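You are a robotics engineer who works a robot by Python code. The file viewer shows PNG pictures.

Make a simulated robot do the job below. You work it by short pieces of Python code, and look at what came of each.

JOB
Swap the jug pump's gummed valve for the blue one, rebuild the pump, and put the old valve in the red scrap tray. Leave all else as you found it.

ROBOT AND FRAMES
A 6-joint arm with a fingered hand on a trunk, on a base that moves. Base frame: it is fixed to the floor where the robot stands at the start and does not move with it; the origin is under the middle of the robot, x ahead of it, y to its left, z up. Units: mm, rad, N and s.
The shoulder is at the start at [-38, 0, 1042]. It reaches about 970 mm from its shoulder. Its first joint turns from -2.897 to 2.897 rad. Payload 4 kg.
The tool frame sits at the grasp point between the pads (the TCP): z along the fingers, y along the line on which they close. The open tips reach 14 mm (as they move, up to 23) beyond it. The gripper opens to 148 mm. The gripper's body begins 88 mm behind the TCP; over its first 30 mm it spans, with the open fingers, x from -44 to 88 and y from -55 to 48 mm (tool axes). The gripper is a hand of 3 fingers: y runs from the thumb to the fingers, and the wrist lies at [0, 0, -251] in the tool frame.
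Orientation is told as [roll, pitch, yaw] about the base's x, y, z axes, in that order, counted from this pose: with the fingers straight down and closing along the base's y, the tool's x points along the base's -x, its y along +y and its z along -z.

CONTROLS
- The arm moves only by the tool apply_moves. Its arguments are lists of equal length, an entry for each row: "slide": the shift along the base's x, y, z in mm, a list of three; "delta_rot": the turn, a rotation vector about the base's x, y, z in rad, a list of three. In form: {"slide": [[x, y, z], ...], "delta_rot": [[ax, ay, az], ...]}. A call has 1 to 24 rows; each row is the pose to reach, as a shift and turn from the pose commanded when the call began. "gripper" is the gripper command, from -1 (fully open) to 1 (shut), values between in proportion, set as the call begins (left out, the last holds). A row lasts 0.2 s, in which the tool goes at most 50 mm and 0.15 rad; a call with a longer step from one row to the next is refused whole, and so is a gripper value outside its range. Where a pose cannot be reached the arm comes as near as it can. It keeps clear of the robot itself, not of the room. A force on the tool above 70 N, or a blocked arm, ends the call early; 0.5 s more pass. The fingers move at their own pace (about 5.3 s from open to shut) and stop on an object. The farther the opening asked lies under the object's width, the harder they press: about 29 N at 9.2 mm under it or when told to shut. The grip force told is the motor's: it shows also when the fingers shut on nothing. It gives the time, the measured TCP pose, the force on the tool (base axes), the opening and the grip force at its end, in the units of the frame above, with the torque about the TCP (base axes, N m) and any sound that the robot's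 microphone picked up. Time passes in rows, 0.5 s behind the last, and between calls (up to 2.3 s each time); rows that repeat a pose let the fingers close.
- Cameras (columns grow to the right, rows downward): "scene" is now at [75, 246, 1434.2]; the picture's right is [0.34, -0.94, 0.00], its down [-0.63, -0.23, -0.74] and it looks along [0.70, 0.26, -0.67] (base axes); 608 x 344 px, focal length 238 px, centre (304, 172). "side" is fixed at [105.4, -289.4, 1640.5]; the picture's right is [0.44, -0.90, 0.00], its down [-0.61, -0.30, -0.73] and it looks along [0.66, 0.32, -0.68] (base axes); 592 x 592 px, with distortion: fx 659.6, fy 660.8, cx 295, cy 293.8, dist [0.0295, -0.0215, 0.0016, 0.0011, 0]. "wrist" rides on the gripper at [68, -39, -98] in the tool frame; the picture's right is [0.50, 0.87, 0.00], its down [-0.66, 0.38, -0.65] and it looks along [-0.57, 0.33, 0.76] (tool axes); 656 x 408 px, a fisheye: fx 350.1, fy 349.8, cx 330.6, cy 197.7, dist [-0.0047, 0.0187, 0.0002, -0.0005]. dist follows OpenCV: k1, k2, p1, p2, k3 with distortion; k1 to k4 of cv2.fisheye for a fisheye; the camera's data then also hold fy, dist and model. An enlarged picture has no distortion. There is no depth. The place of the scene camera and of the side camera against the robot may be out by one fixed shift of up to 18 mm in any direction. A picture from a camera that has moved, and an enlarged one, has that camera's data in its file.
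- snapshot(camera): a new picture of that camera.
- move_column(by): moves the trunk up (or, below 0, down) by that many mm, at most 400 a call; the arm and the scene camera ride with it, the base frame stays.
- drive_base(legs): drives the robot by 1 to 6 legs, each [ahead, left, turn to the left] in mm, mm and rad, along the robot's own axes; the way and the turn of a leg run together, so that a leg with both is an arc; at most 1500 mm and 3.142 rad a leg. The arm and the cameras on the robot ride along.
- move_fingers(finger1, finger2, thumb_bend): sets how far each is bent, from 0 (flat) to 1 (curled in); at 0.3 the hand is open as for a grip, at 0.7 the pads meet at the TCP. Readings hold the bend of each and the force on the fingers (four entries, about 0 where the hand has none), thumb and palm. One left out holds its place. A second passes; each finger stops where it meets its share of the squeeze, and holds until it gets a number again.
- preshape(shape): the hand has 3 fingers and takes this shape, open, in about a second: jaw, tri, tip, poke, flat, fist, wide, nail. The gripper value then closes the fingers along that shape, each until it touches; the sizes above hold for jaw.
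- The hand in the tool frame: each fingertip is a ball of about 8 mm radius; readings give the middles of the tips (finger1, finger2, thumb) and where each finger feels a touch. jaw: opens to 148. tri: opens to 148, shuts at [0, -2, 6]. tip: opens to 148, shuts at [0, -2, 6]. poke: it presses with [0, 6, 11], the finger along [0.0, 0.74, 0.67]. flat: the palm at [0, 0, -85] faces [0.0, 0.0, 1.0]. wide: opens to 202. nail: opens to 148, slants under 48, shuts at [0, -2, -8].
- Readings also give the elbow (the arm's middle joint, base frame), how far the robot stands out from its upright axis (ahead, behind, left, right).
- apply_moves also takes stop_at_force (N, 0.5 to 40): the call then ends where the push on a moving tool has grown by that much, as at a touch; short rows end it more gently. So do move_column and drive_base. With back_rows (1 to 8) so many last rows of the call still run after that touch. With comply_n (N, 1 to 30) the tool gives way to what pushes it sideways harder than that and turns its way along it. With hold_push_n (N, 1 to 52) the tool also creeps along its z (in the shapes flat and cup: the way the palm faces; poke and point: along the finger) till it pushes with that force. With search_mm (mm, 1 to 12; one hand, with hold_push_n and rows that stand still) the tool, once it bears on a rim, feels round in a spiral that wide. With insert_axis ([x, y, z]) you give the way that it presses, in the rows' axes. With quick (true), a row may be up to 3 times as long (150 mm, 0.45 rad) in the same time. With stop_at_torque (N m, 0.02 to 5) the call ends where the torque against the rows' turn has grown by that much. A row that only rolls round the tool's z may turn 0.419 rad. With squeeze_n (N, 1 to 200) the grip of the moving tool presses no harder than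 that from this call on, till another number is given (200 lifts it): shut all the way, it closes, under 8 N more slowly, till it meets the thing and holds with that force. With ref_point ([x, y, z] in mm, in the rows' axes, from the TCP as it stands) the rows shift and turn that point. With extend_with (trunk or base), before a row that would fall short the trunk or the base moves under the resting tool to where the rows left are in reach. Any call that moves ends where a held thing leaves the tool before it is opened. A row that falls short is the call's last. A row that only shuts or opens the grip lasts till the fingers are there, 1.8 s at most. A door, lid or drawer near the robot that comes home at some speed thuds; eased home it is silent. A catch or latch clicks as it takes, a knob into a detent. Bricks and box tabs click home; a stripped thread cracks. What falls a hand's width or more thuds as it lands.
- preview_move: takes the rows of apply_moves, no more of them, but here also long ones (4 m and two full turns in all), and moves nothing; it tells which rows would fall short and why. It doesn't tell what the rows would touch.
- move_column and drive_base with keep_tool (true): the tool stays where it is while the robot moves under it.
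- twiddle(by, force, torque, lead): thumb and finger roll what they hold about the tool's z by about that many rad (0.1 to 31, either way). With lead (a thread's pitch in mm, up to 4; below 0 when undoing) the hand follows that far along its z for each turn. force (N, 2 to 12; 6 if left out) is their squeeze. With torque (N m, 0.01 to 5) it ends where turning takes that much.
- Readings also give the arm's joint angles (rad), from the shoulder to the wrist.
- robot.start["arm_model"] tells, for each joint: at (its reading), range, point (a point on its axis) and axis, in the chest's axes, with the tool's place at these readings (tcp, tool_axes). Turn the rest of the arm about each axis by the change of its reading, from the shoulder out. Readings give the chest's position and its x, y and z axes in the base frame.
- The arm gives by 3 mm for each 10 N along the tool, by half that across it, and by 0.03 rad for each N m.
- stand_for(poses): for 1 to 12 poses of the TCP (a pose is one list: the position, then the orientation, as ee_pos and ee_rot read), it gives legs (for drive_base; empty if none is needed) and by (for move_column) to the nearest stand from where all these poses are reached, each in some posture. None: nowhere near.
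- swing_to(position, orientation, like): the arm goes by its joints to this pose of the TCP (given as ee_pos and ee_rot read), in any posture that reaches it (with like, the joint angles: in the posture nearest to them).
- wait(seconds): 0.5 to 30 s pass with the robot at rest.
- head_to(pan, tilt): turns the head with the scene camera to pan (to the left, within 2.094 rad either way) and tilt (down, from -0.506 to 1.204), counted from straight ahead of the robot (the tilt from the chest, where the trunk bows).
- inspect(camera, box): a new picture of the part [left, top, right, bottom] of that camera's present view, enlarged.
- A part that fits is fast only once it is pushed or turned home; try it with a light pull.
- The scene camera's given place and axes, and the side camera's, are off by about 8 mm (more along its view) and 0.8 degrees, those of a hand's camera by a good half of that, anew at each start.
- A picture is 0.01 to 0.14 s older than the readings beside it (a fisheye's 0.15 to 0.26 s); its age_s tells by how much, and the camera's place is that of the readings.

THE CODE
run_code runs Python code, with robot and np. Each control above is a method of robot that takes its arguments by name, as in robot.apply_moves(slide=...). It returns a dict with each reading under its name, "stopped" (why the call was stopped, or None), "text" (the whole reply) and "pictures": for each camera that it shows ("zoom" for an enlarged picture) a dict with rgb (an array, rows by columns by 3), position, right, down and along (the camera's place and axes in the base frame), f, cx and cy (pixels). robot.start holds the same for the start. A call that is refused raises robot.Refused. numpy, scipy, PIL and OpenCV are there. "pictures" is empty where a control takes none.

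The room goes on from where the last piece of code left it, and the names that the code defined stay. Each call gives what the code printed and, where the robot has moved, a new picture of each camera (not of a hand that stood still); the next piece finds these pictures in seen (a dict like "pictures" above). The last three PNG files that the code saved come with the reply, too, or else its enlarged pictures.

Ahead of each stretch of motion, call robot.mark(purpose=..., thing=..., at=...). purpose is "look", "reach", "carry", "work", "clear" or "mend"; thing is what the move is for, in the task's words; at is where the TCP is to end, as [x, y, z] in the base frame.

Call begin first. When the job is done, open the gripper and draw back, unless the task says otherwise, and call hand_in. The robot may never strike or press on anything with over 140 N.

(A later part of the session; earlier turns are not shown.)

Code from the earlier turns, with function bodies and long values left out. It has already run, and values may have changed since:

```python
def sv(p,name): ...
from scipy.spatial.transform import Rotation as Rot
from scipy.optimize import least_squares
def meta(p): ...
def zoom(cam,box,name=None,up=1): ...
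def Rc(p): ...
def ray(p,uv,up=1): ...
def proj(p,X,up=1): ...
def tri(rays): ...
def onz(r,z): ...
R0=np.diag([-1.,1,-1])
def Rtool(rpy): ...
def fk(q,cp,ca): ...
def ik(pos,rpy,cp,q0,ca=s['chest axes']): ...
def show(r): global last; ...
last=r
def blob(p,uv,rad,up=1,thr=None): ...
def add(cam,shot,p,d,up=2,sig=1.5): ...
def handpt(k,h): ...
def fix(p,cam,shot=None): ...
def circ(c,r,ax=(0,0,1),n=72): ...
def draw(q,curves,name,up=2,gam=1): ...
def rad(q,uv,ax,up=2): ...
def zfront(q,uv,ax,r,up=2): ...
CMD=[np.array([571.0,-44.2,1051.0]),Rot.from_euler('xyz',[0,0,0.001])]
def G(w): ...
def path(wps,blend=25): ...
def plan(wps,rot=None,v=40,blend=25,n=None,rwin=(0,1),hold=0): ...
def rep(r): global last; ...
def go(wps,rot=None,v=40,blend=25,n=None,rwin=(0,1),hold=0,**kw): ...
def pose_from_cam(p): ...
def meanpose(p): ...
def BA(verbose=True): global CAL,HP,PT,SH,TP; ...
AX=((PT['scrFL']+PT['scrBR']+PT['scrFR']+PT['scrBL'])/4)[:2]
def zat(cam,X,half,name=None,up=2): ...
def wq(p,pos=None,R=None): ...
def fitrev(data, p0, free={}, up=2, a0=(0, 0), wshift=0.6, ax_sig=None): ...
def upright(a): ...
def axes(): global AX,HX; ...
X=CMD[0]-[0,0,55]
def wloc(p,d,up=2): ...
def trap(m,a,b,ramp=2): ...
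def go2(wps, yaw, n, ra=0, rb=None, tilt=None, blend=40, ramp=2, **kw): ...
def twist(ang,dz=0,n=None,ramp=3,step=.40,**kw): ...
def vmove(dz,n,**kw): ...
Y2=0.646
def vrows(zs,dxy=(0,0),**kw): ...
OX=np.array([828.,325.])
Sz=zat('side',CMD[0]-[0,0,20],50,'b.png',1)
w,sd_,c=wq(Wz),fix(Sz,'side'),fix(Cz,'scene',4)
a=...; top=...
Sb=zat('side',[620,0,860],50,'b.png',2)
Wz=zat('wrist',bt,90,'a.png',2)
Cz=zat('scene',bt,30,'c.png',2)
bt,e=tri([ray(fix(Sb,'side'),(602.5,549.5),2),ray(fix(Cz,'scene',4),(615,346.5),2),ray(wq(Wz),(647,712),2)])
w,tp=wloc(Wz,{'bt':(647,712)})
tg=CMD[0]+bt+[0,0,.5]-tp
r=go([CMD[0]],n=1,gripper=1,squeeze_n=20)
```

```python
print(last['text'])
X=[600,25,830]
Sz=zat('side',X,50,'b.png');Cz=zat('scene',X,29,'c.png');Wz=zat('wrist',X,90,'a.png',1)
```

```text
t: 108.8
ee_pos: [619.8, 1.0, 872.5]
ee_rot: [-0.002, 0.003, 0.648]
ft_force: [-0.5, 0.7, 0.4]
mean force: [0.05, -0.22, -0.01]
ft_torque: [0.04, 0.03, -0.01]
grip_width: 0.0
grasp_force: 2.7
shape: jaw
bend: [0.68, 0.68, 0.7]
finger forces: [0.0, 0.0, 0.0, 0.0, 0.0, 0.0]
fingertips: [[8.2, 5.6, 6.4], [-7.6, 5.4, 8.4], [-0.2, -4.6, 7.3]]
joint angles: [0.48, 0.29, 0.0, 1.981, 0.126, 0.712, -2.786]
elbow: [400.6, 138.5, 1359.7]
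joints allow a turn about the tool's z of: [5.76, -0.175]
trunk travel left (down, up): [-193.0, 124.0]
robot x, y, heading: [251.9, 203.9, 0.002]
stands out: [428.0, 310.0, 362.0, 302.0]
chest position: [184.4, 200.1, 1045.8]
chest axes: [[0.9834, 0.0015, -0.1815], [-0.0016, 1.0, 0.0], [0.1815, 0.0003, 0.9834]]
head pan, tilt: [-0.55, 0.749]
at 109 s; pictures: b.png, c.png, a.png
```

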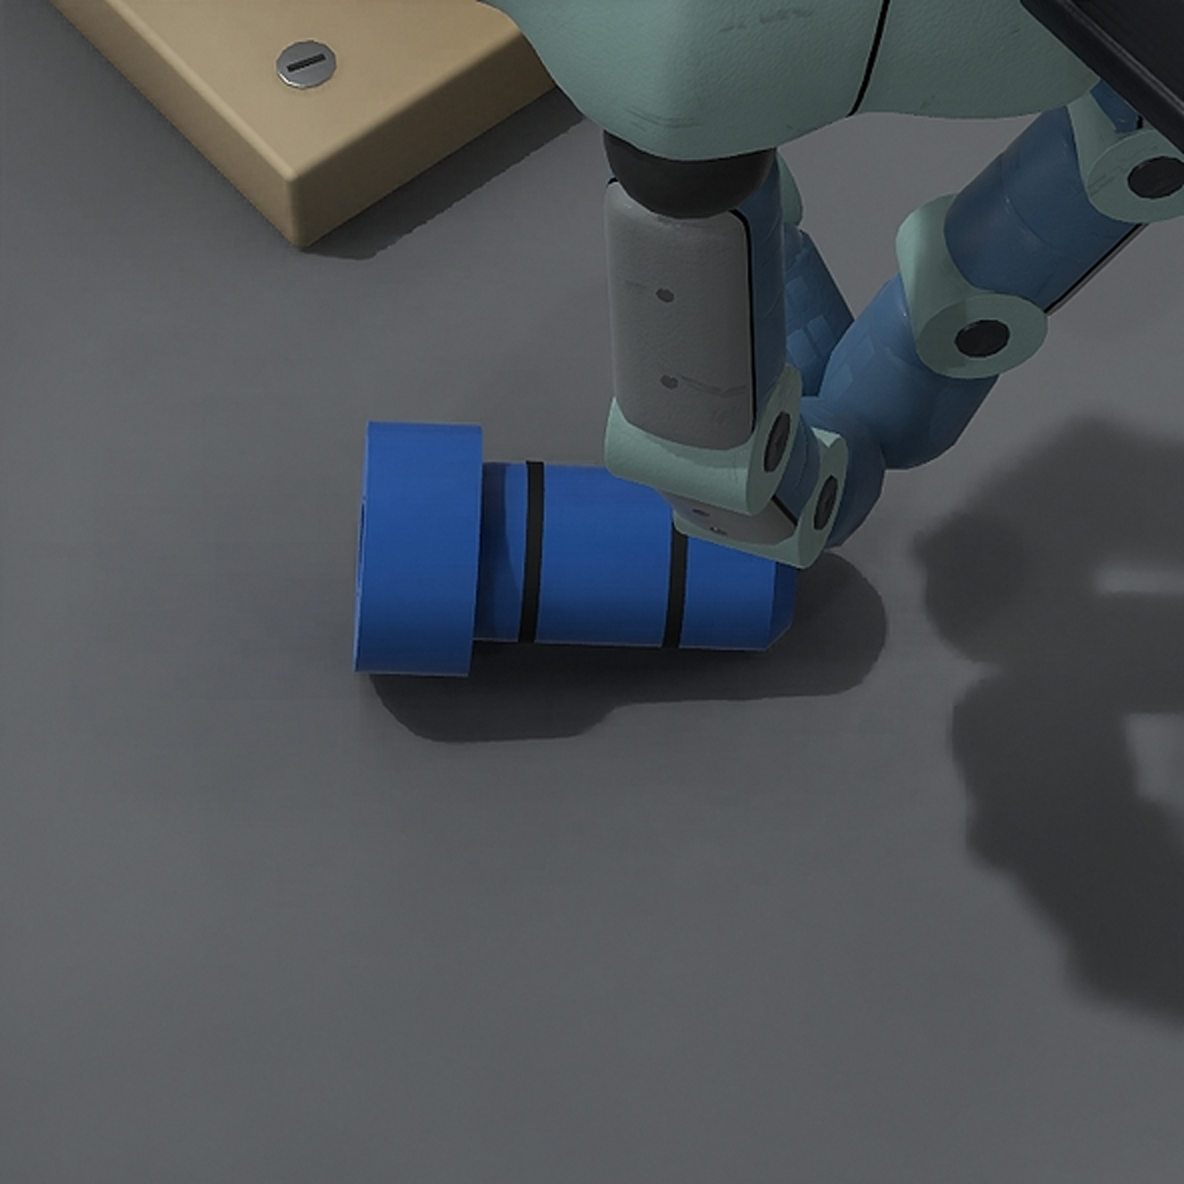

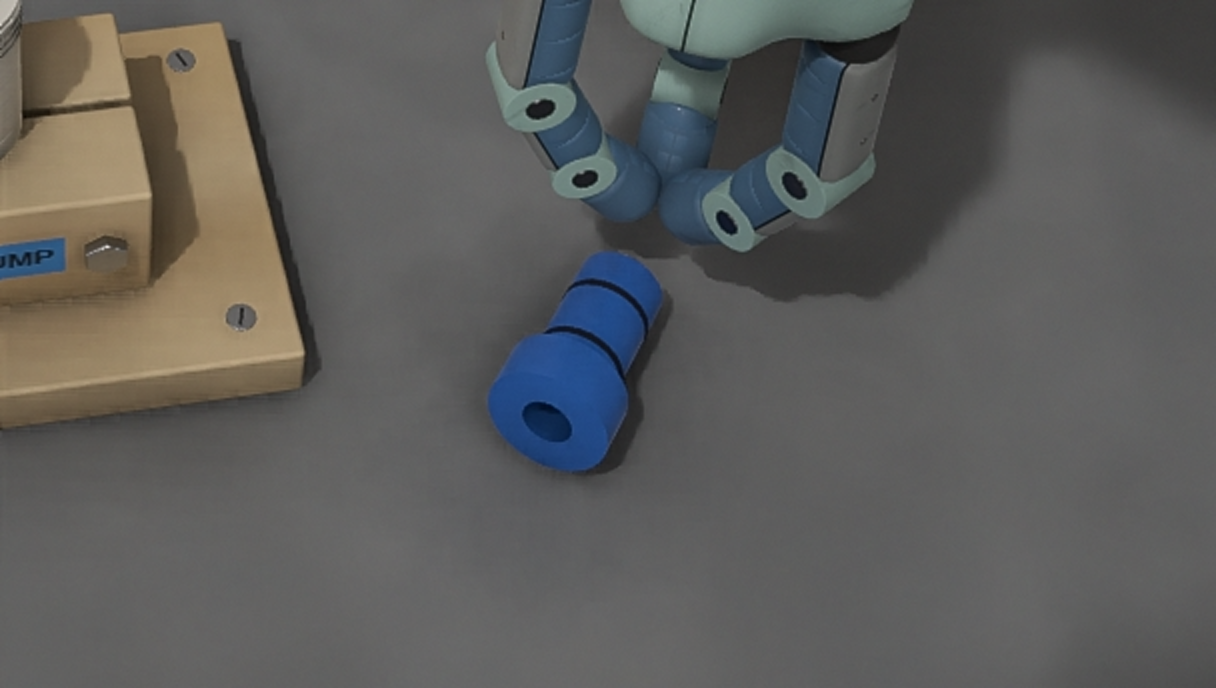

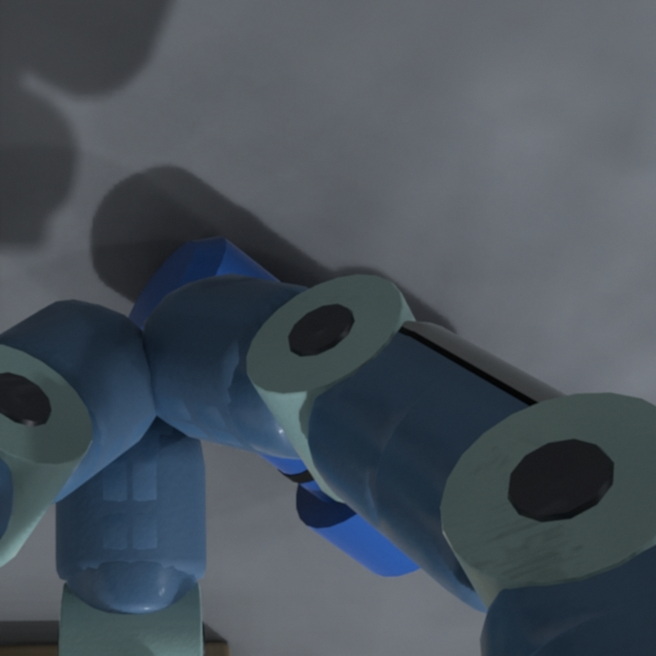

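```python
sd_,c=fix(Sz,'side'),fix(Cz,'scene',4)
def fitfree(data,p0,a0,up=2,table=None):
    def f(x):
        a=np.array([np.cos(x[4])*np.cos(x[3]),np.cos(x[4])*np.sin(x[3]),np.sin(x[4])]); res=[]
        for q,kind,s_,r_,P in data:
            cc=x[:3]-a*s_
            for uv in P:
                o,d=ray(q,uv,up)
                if kind=='pt': res+=list(np.cross(cc-o,d)/.2)
                else: n=np.cross(d,a);n/=np.linalg.norm(n); res.append((abs((cc-o)@n)-r_)/.25)
        return res
    r=least_squares(f,np.r_[p0,a0]); x=r.x; print(x[:3],np.degrees(x[3:]),np.sqrt(np.mean(r.fun**2)))
    return x[:3],np.array([np.cos(x[4])*np.cos(x[3]),np.cos(x[4])*np.sin(x[3]),np.sin(x[4])])
vt,va=fitfree([(sd_,'pt',0,0,[(362,546)]),(sd_,'pt',14,0,[(475.5,551)]),(sd_,'side',0,11,[(490,462),(600,466),(480,640),(760,651)]),(sd_,'side',0,15.5,[(425,423.5),(412,674)]),
(c,'pt',0,0,[(547,421.5)]),(c,'side',0,11,[(553,318),(580,272),(657,308),(633,360)])],[592,48,833],[2.1,.1])
def Rfrom(yv,zv):
    yv=np.array(yv,float);yv/=np.linalg.norm(yv); zv=np.array(zv,float); zv-=yv*(zv@yv); zv/=np.linalg.norm(zv)
    return Rot.from_matrix(np.array([np.cross(yv,zv),yv,zv]).T@R0.T)
RG=Rfrom(-va,[0,0,-1]); Mg=RG.as_matrix()@R0
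PG=vt-Mg@[0,-12.5,5]; print('grasp',PG,RG.as_euler('xyz'))
cp=np.array(last['chest position']); ca=last['chest axes']
q0=np.array(last['joint angles']); q0[6]+=3.27
qg,_=ik(PG,RG.as_euler('xyz'),cp,q0,ca); print(qg)
from scipy.spatial.transform import Slerp
for phi in (30,45,60,75):
    RH=Rfrom([0,0,-1],[np.cos(np.radians(phi)),np.sin(np.radians(phi)),0]); sl=Slerp([0,1],Rot.concatenate([RG,RH])); q=qg.copy()
    print(phi,'total',(RH*RG.inv()).magnitude())
    for t in np.linspace(0,1,7):
        p=(PG+[0,0,80])*(1-t)+np.r_[AX,1000]*t; q,e=ik(p,sl(t).as_euler('xyz'),cp,q,ca); print('  ',q,e,fk(q,cp,ca)[2][5])
    q,e=ik(np.r_[AX,940],RH.as_euler('xyz'),cp,q,ca); print('  end',q,e,fk(q,cp,ca)[2][3:6])
```

```text
[591.922  53.675 833.888] [118.879   6.911] 0.7316741192975884
grasp [598.205  42.282 837.348] [-0.121  0.    -2.638]
[ 0.449  0.336 -0.     2.042  0.23   0.71   0.439]
30 total 2.0140358411375856
   [ 0.464  0.186 -0.     1.988  0.19   0.912  0.482] 0.0 [ 612.762   15.89  1166.195]
   [ 0.567  0.224 -0.     1.944  0.51   1.031  0.389] 0.0 [ 603.964  -28.662 1165.284]
   [0.647 0.264 0.    1.956 0.804 1.134 0.339] 0.0 [ 585.188  -60.128 1147.766]
   [ 0.697  0.302 -0.     2.019  1.094  1.219  0.303] 0.0 [ 560.815  -73.068 1117.134]
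   [ 0.708  0.338 -0.     2.123  1.395  1.305  0.263] 0.0 [ 535.848  -64.107 1078.345]
   [0.666 0.379 0.    2.248 1.719 1.412 0.225] 0.0 [ 515.361  -32.315 1037.267]
   [0.552 0.427 0.    2.367 2.083 1.561 0.213] 0.0 [ 503.923   20.688 1000.022]
  end [ 0.536  0.611 -0.     2.329  2.096  1.629  0.085] 0.0 [array([ 473.777,   75.006, 1282.126]), array([ 505.795,   44.766, 1173.746]), array([503.923,  20.688, 940.023])]
45 total 1.8590594308302166
   [ 0.464  0.186 -0.     1.988  0.19   0.912  0.482] 0.0 [ 612.762   15.89  1166.195]
   [ 0.556  0.243 -0.     1.911  0.475  1.069  0.397] 0.0 [ 614.349  -29.542 1165.373]
   [0.628 0.303 0.    1.882 0.727 1.204 0.367] 0.0 [ 606.617  -65.108 1148.907]
   [ 0.676  0.359 -0.     1.902  0.972  1.314  0.359] 0.0 [ 592.252  -85.776 1119.677]
   [ 0.694  0.409 -0.     1.965  1.222  1.406  0.353] 0.0 [ 574.57   -87.929 1081.779]
   [ 0.676  0.455 -0.     2.06   1.488  1.498  0.343] 0.0 [ 557.205  -69.718 1040.134]
   [ 0.611  0.5   -0.     2.168  1.779  1.609  0.337] 0.0 [ 543.76   -31.229 1000.021]
  end [ 0.595  0.659 -0.     2.133  1.787  1.63   0.215] 0.0 [array([ 474.705,   55.093, 1269.68 ]), array([ 518.203,   13.906, 1169.193]), array([543.76 , -31.229, 940.021])]
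60 total 1.7216748997811175
   [ 0.464  0.186 -0.     1.988  0.19   0.912  0.482] 0.0 [ 612.762   15.89  1166.195]
   [ 0.543  0.261 -0.     1.88   0.439  1.104  0.404] 0.0 [ 624.557  -29.29  1165.435]
   [0.605 0.34  0.    1.81  0.655 1.272 0.388] 0.0 [ 628.165  -67.127 1149.788]
   [ 0.647  0.415 -0.     1.785  0.863  1.408  0.401] 0.0 [ 624.966  -93.114 1121.66 ]
   [ 0.666  0.481 -0.     1.804  1.076  1.517  0.422] 0.0 [ 616.895 -103.713 1084.478]
   [0.658 0.538 0.    1.86  1.3   1.61  0.441] 0.0 [ 606.284  -96.642 1042.409]
   [ 0.618  0.588 -0.     1.941  1.541  1.703  0.457] 0.0 [ 595.677  -71.067 1000.02 ]
  end [ 0.605  0.727 -0.     1.909  1.539  1.692  0.35 ] 0.0 [array([ 484.64 ,   42.864, 1249.192]), array([ 540.765,   -6.399, 1159.14 ]), array([595.676, -71.067, 940.02 ])]
75 total 1.6068609572086883
   [ 0.464  0.186 -0.     1.988  0.19   0.912  0.482] 0.0 [ 612.762   15.89  1166.195]
   [ 0.53   0.277 -0.     1.85   0.403  1.136  0.411] 0.0 [ 634.515  -27.952 1165.477]
   [0.58  0.375 0.    1.742 0.586 1.335 0.404] 0.0 [ 649.509  -66.239 1150.441]
   [ 0.612  0.47  -0.     1.671  0.764  1.501  0.43 ] 0.0 [ 658.137  -95.009 1123.142]
   [ 0.626  0.555 -0.     1.642  0.949  1.635  0.472] 0.0 [ 661.24  -110.978 1086.508]
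   [0.62  0.628 0.    1.652 1.146 1.741 0.518] 0.0 [ 660.058 -111.775 1044.132]
   [0.592 0.687 0.    1.696 1.358 1.832 0.562] 0.0 [ 656.134  -96.111 1000.019]
  end [ 0.581  0.812 -0.     1.663  1.344  1.805  0.47 ] 0.0 [array([ 500.897,   37.099, 1221.185]), array([ 570.219,  -16.635, 1143.767]), array([656.134, -96.111, 940.019])]
at 109 s; pictures: none, as the robot has not moved
```

```python
robot.mark(purpose='mend',thing='blue valve',at=list(PG))
try:
    r=go2([[610,15,892],[*PG[:2],880]],-2.638-Y2,11,ramp=2.5,blend=15,gripper=G(58))
except robot.Refused as e:
    print(e)
    r=go2([[610,15,892],[*PG[:2],880]],-2.638-Y2,24,ramp=1.5,blend=15,gripper=G(58))
Wz=zat('wrist',vt-va*25,90,'a.png');Sz=zat('side',vt-va*25,50,'b.png',1)
```

```text
row 2 steps farther than a row can; nothing moved
t: 114.0 | ee_pos: [598.0, 43.0, 879.6] | ee_rot: [0.0, 0.0, -2.638] | ft_force: [-0.2, -0.9, 0.4] | ft_torque: [-0.03, 0.02, 0.0] | grip_width: 57.2 | grasp_force: 0.1 | finger forces: [0.0, 0.1, 0.0, 0.0, 0.0, 0.1] | fingertips: [[31.9, 19.4, 6.4], [-32.2, 18.0, 5.7], [0.2, -37.4, 6.0]] | joint angles: [0.412, 0.201, 0.0, 2.101, 0.113, 0.677, 0.574] | joints allow a turn about the tool's z of: [2.443, -3.491] | STOP None | cmd [598.205  42.282 880.   ]
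at 114 s; pictures: scene, wrist, side, a.png, b.png
```

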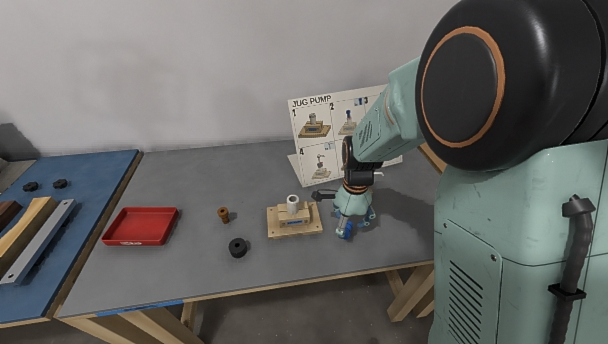

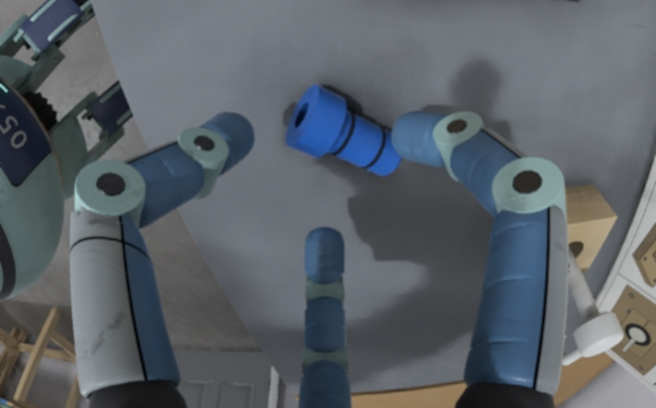

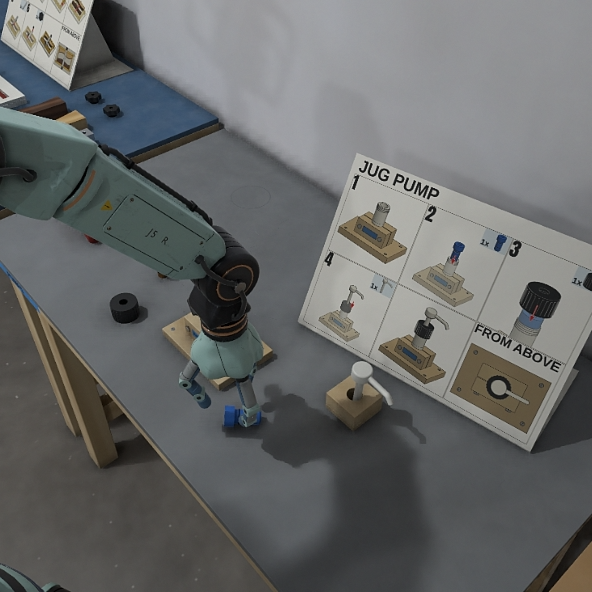

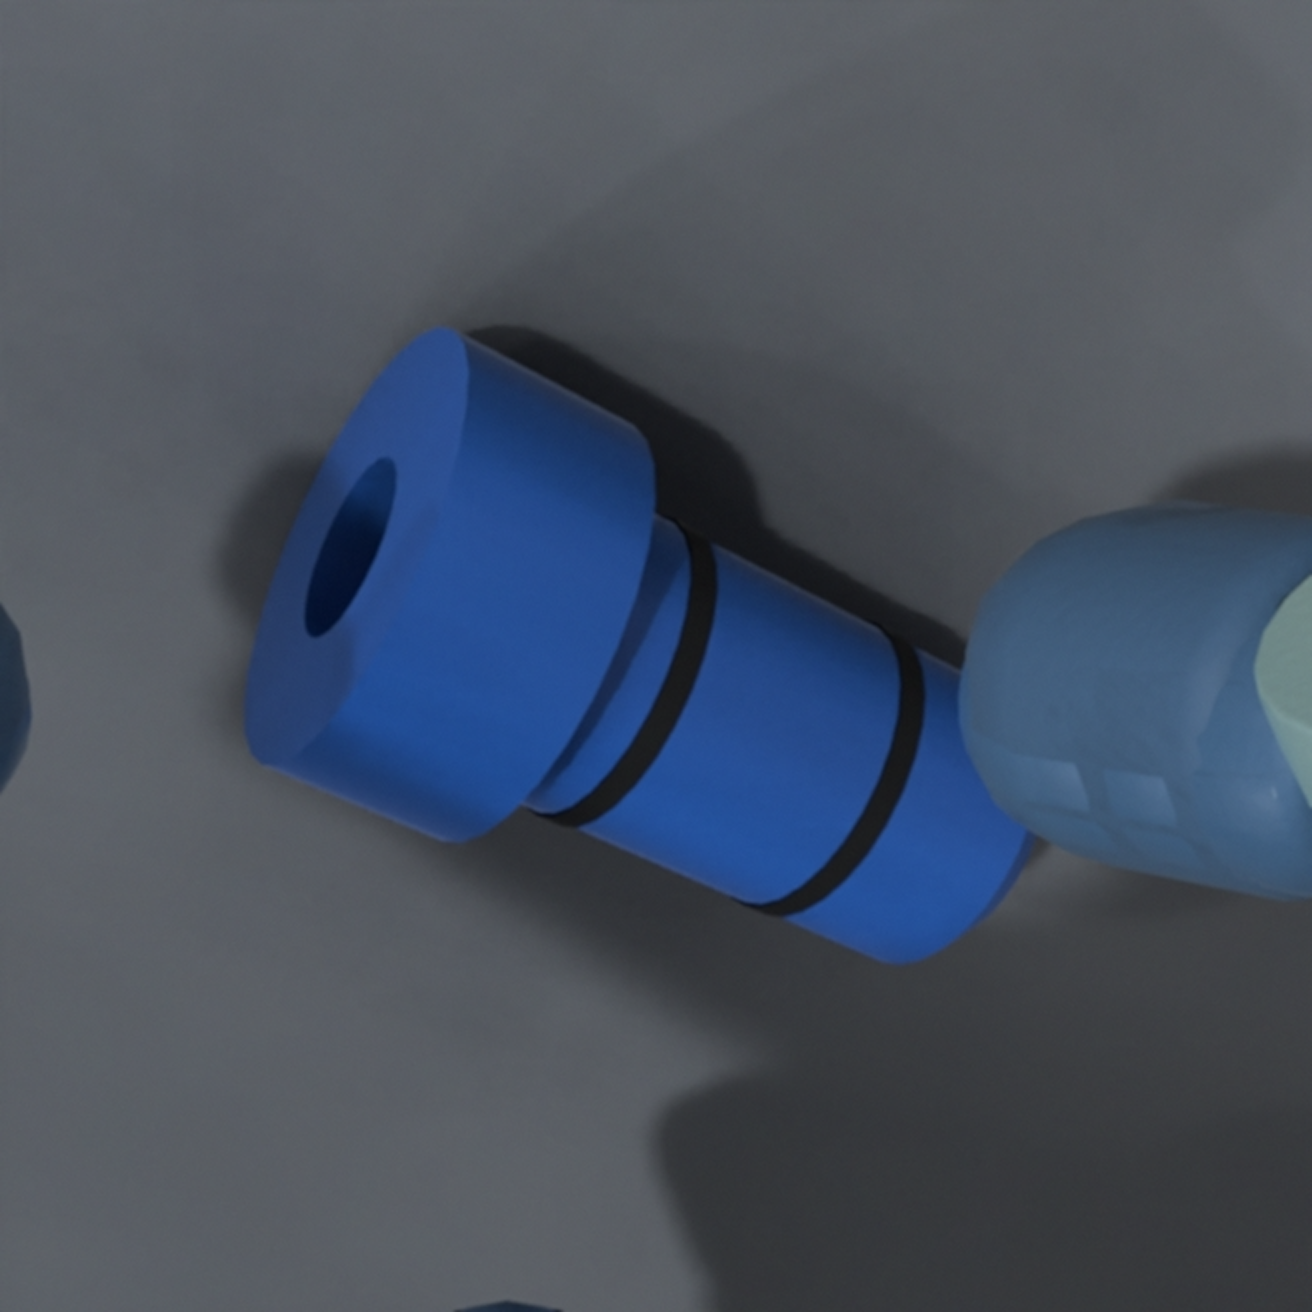

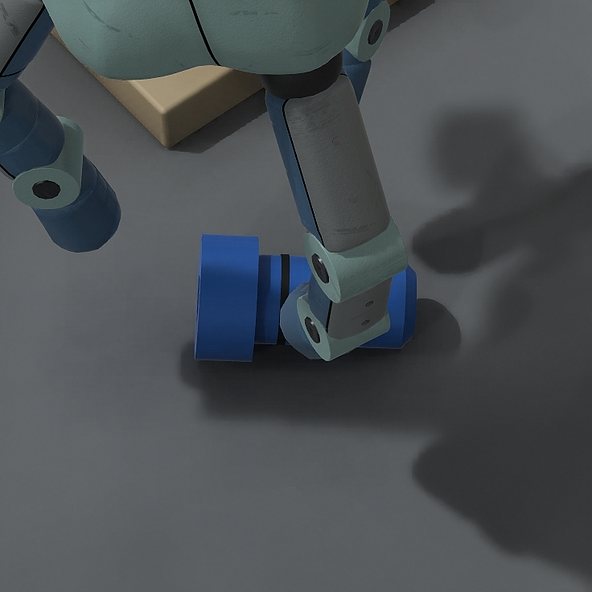

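```python
PT['vt']=vt; w,tp=wloc(Wz,{'vt':(350.5,547)})
print(onz(ray(fix(Sz,'side'),(198.5,297.5),1),vt[2]))
PG=vt-Mg@[0,-13.5,5]
tg=CMD[0]+PG-tp; print(tg)
robot.mark(purpose='mend',thing='blue valve',at=list(PG))
r=go([tg],rot=RG,n=8,rwin=(0,.7),stop_at_force=3)
Wz=zat('wrist',vt-va*15,120,'a.png',1);Sz=zat('side',vt-va*15,50,'b.png',1);Cz=zat('scene',vt-va*15,29,'c.png',1)
```

```text
tool [596.904  41.704 880.295] d [-1.185 -0.794  0.713 -0.1    0.206  0.064] rms 0.72
[591.666  53.592 833.888]
[599.987  41.99  836.932]
t: 116.8 | ee_pos: [599.5, 42.2, 837.4] | ee_rot: [-0.12, 0.003, -2.636] | ft_force: [-0.2, -1.0, 0.9] | ft_torque: [-0.03, 0.04, -0.03] | grip_width: 57.4 | grasp_force: 0.0 | finger forces: [0.1, 0.6, 0.0, 0.1, 0.0, 0.0] | fingertips: [[31.9, 19.4, 6.4], [-32.2, 18.0, 5.7], [0.2, -37.4, 6.0]] | touch: [-, [-28.6, 21.3, 14.8], -] | joint angles: [0.449, 0.339, 0.0, 2.042, 0.232, 0.707, 0.435] | joints allow a turn about the tool's z of: [2.443, -3.316] | stopped in row 8: the force on the tool changed by as much as was asked; the commanded pose now lies on the row's line, as far along as the tool got | STOP stopped in row 8: the force on the tool changed by as much as was asked; the commanded pose now lies on the row's line, as far along as the tool got | cmd [599.5  42.2 837.4]
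at 117 s; pictures: scene, wrist, side, a.png, b.png, c.png
```

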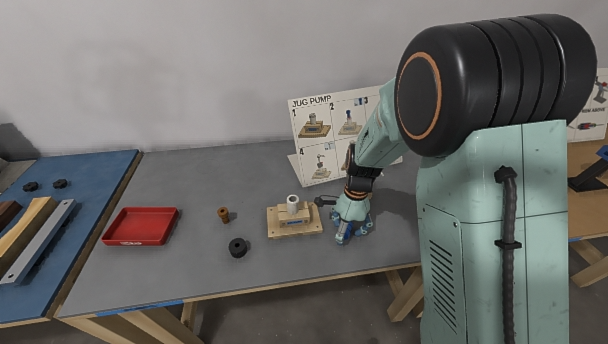

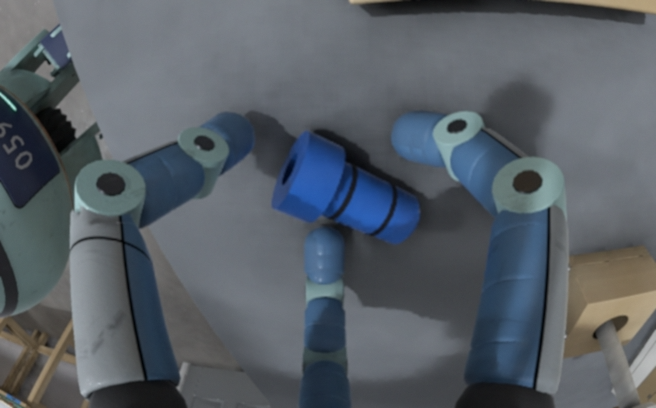

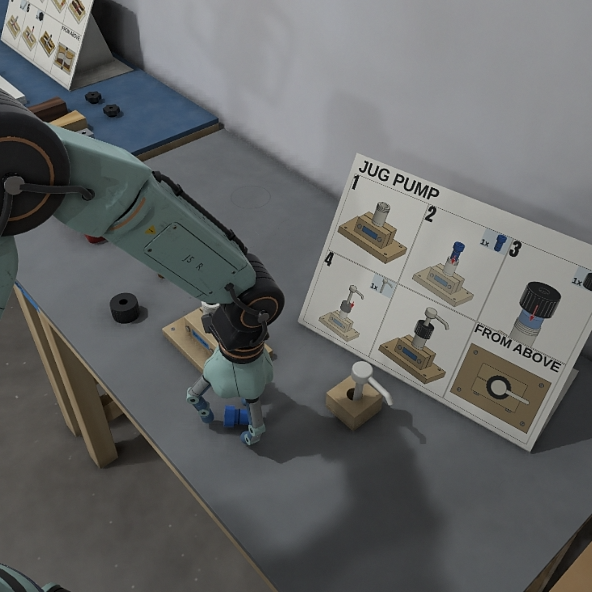

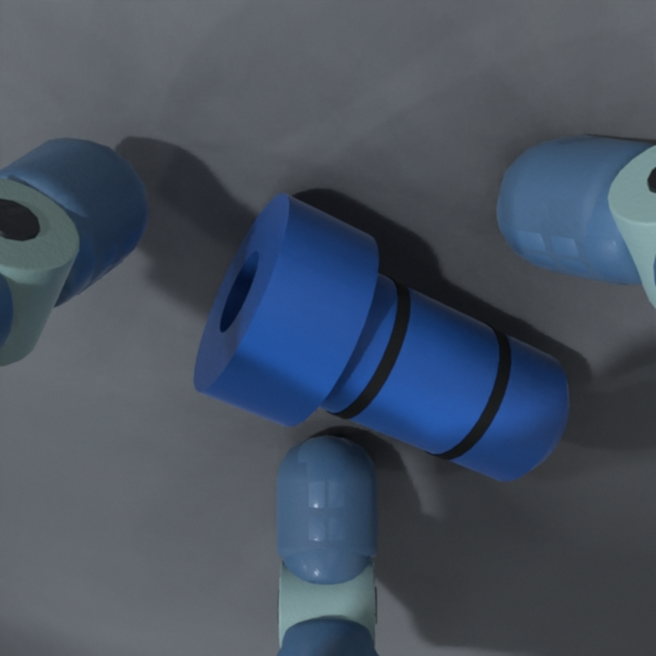

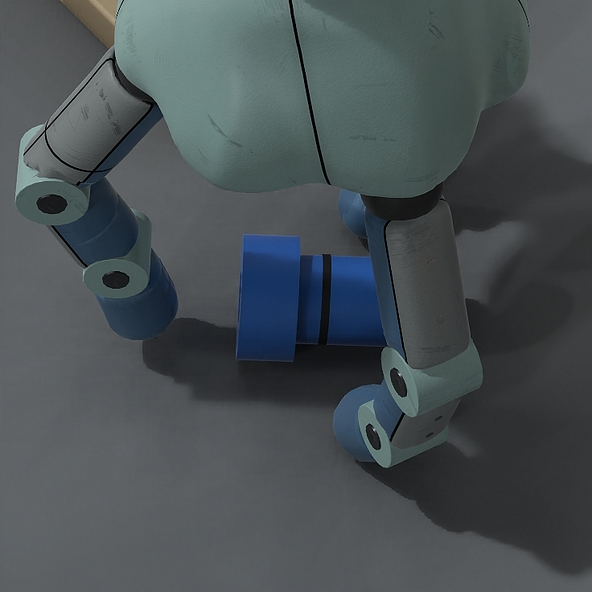

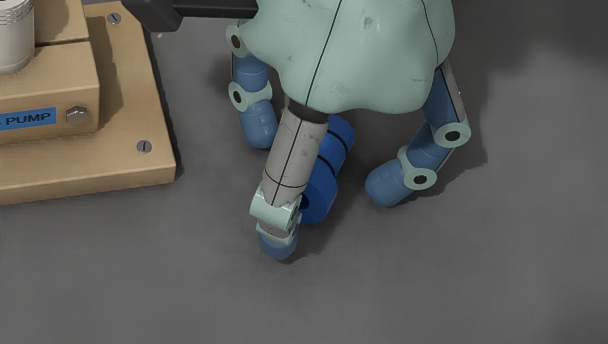

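```python
CMD[0]=np.array([tg[0],tg[1],837.4]); CMD[1]=RG
w,tp=wloc(Wz,{'vt':(239,291.5)},1); print('top in tool',Mg.T@(vt-tp))
r=go([CMD[0]+Mg@[0,0,-2.6]],n=1,hold=8,gripper=1,squeeze_n=6)
Wz=zat('wrist',vt-va*15,120,'a.png',1);Sz=zat('side',vt-va*15,50,'b.png',1);Cz=zat('scene',vt-va*15,29,'c.png',1)
```

```text
tool [599.602  41.432 837.744] d [-0.025 -0.595  0.271  0.004  0.008  0.017] rms 0.31
top in tool [ -0.812 -13.861   5.564]
t: 118.7 | ee_pos: [599.1, 41.7, 839.3] | ee_rot: [-0.12, 0.003, -2.636] | ft_force: [0.5, 0.2, 0.0] | mean force: [-0.13, 0.23, 0.19] | ft_torque: [0.0, -0.01, 0.01] | grip_width: 19.2 | grasp_force: 6.1 | finger forces: [4.8, 5.1, 0.0, 0.0, 5.7, 0.1] | fingertips: [[16.1, 10.5, 5.2], [-16.7, 10.8, 6.0], [0.4, -14.1, 5.7]] | touch: [[12.1, 8.1, 5.0], [-12.7, 7.5, 4.8], [0.0, -9.8, 4.5]] | joint angles: [0.45, 0.333, 0.0, 2.04, 0.232, 0.71, 0.435] | joints allow a turn about the tool's z of: [2.443, -3.316] | STOP None | cmd [600.138  41.716 839.981]
at 119 s; pictures: scene, wrist, side, a.png, b.png, c.png
```

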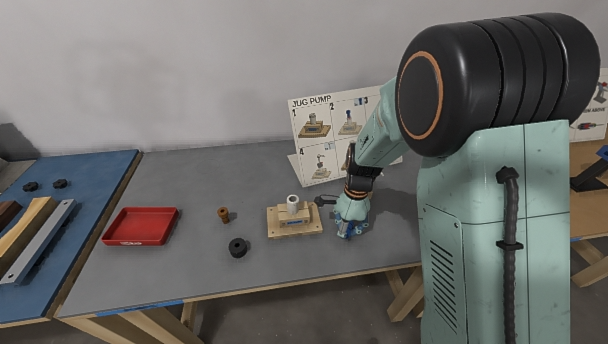

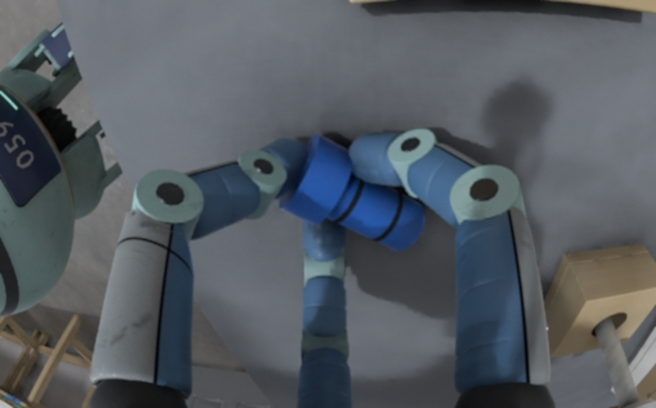

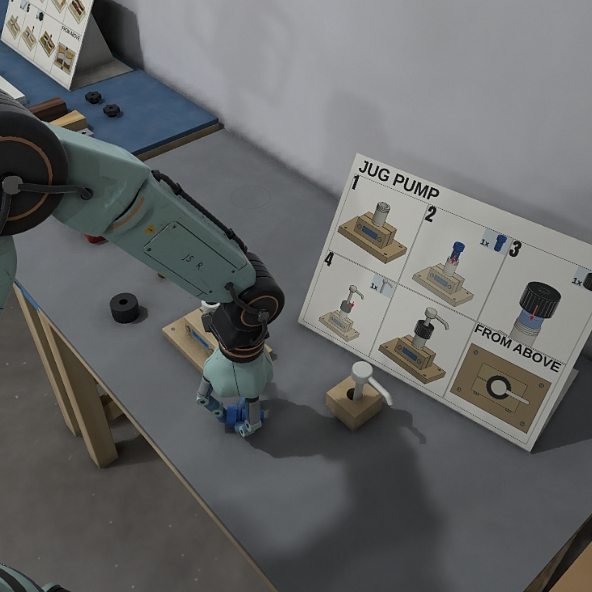

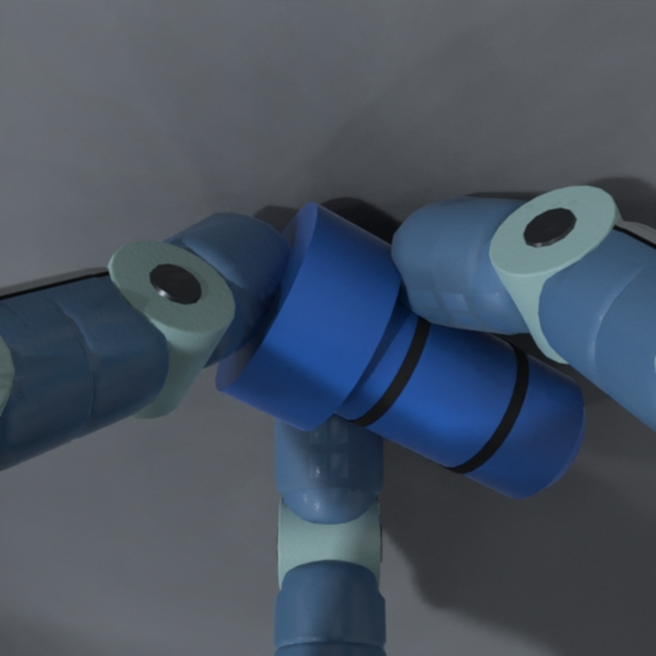

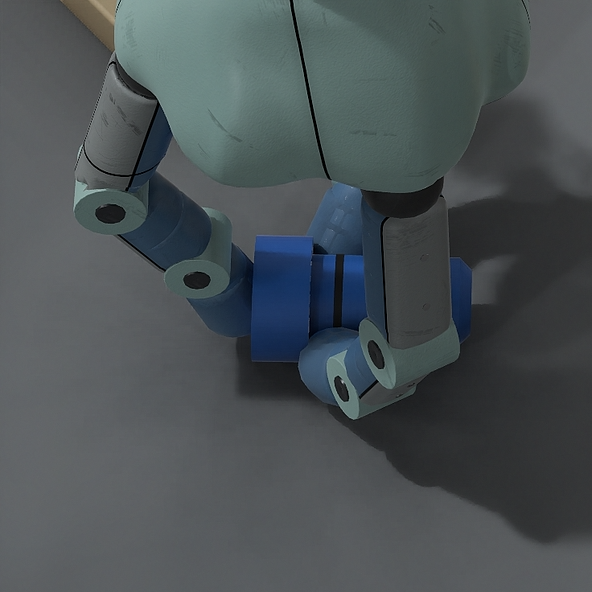

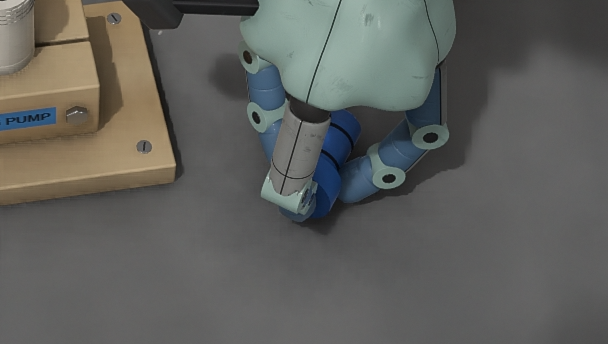

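```python
robot.mark(purpose='mend',thing='blue valve',at=[*AX,975])
r=go([CMD[0]+[0,0,25]],n=5,gripper=1,squeeze_n=12)
Wz=zat('wrist',CMD[0]+Mg@[0,2,5],120,'a.png',1)
```

```text
t: 120.2 | ee_pos: [599.2, 40.7, 866.7] | ee_rot: [-0.12, 0.003, -2.636] | ft_force: [-0.7, 0.0, 0.7] | ft_torque: [0.04, -0.02, 0.0] | grip_width: 19.1 | grasp_force: 11.8 | finger forces: [10.5, 10.6, 0.1, 0.0, 10.5, 0.0] | fingertips: [[15.9, 9.5, 4.9], [-15.7, 8.9, 4.9], [0.8, -12.7, 4.9]] | touch: [[11.5, 8.5, 5.3], [-11.9, 6.8, 3.5], [-0.1, -11.1, 4.2]] | joint angles: [0.452, 0.283, 0.0, 2.028, 0.216, 0.773, 0.452] | joints allow a turn about the tool's z of: [2.443, -3.491] | STOP None | cmd [600.138  41.716 864.981]
at 120 s; pictures: scene, wrist, side, a.png
```

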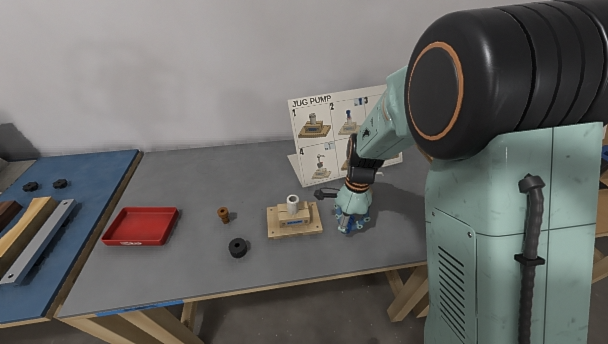

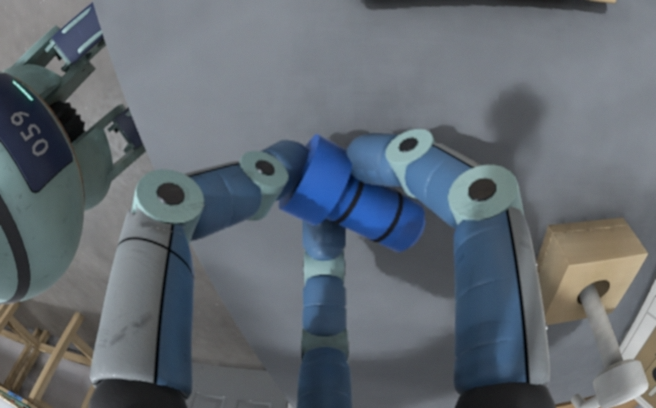

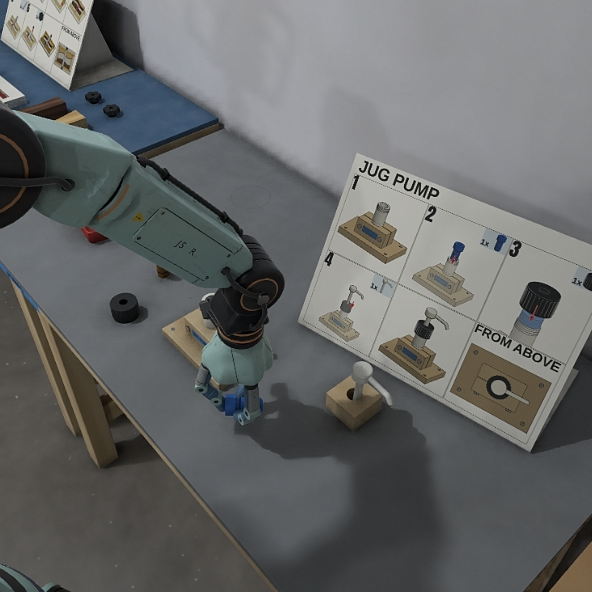

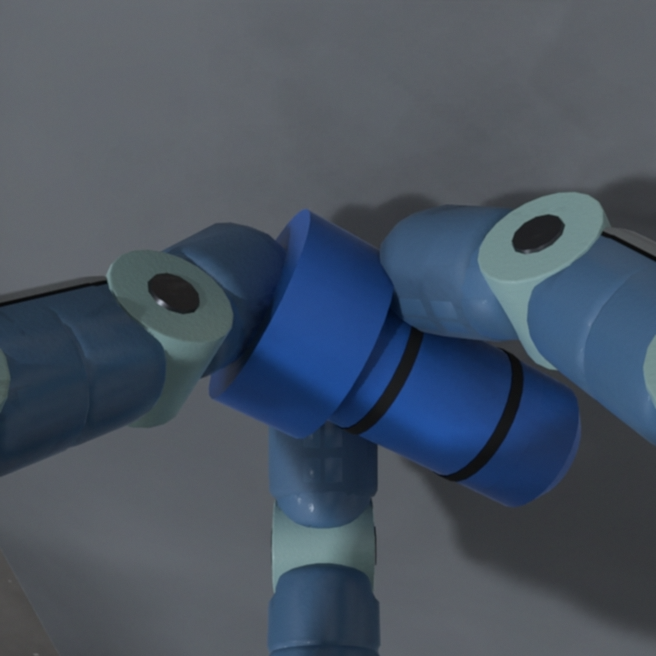

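```python
phi=np.radians(42); RH=Rfrom([0,0,-1],[np.cos(phi),np.sin(phi),0]); MH=RH.as_matrix()@R0
PH=np.r_[AX,936]-MH@[0,43.5,6]; print(PH)
wps=[[612,52,995],[*PH[:2],1000],PH]
S,D,_=plan(wps,RH,v=30,blend=50,n=23,rwin=(0,.9))
pv=robot.preview_move(slide=S,delta_rot=D); print(pv['text'])
assert 'every row is in reach' in pv['text']
robot.mark(purpose='mend',thing='blue valve',at=list(PH))
r=go(wps,RH,v=30,blend=50,n=23,rwin=(0,.9))
X=np.r_[AX,945]
Wz=zat('wrist',X,130,'a.png');Sz=zat('side',X,50,'b.png');Cz=zat('scene',X,29,'c.png')
```

```text
[716.545 141.995 979.5  ]
every row is in reach
fingertips at the last pose, as now bent (base frame): [[730.0, 134.0, 971.0], [709.0, 158.0, 971.0], [720.0, 146.0, 993.0]]
t: 125.0 | ee_pos: [716.7, 142.1, 980.2] | ee_rot: [-1.568, 0.0, 2.301] | ft_force: [0.1, 0.3, 0.6] | ft_torque: [-0.02, 0.0, 0.0] | grip_width: 18.3 | grasp_force: 11.8 | finger forces: [11.8, 11.8, 0.2, 0.0, 11.5, 0.0] | fingertips: [[16.4, 10.4, 5.4], [-15.7, 8.9, 4.9], [0.8, -12.7, 4.9]] | touch: [[11.1, 7.4, 5.2], [-11.8, 6.4, 4.1], [0.7, -11.3, 4.5]] | joint angles: [0.613, 0.538, 0.0, 2.211, 1.824, 1.609, 0.262] | joints allow a turn about the tool's z of: [2.618, -3.142] | STOP None | cmd [716.545 141.995 979.5  ]
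at 125 s; pictures: scene, wrist, side, a.png, b.png, c.png
```

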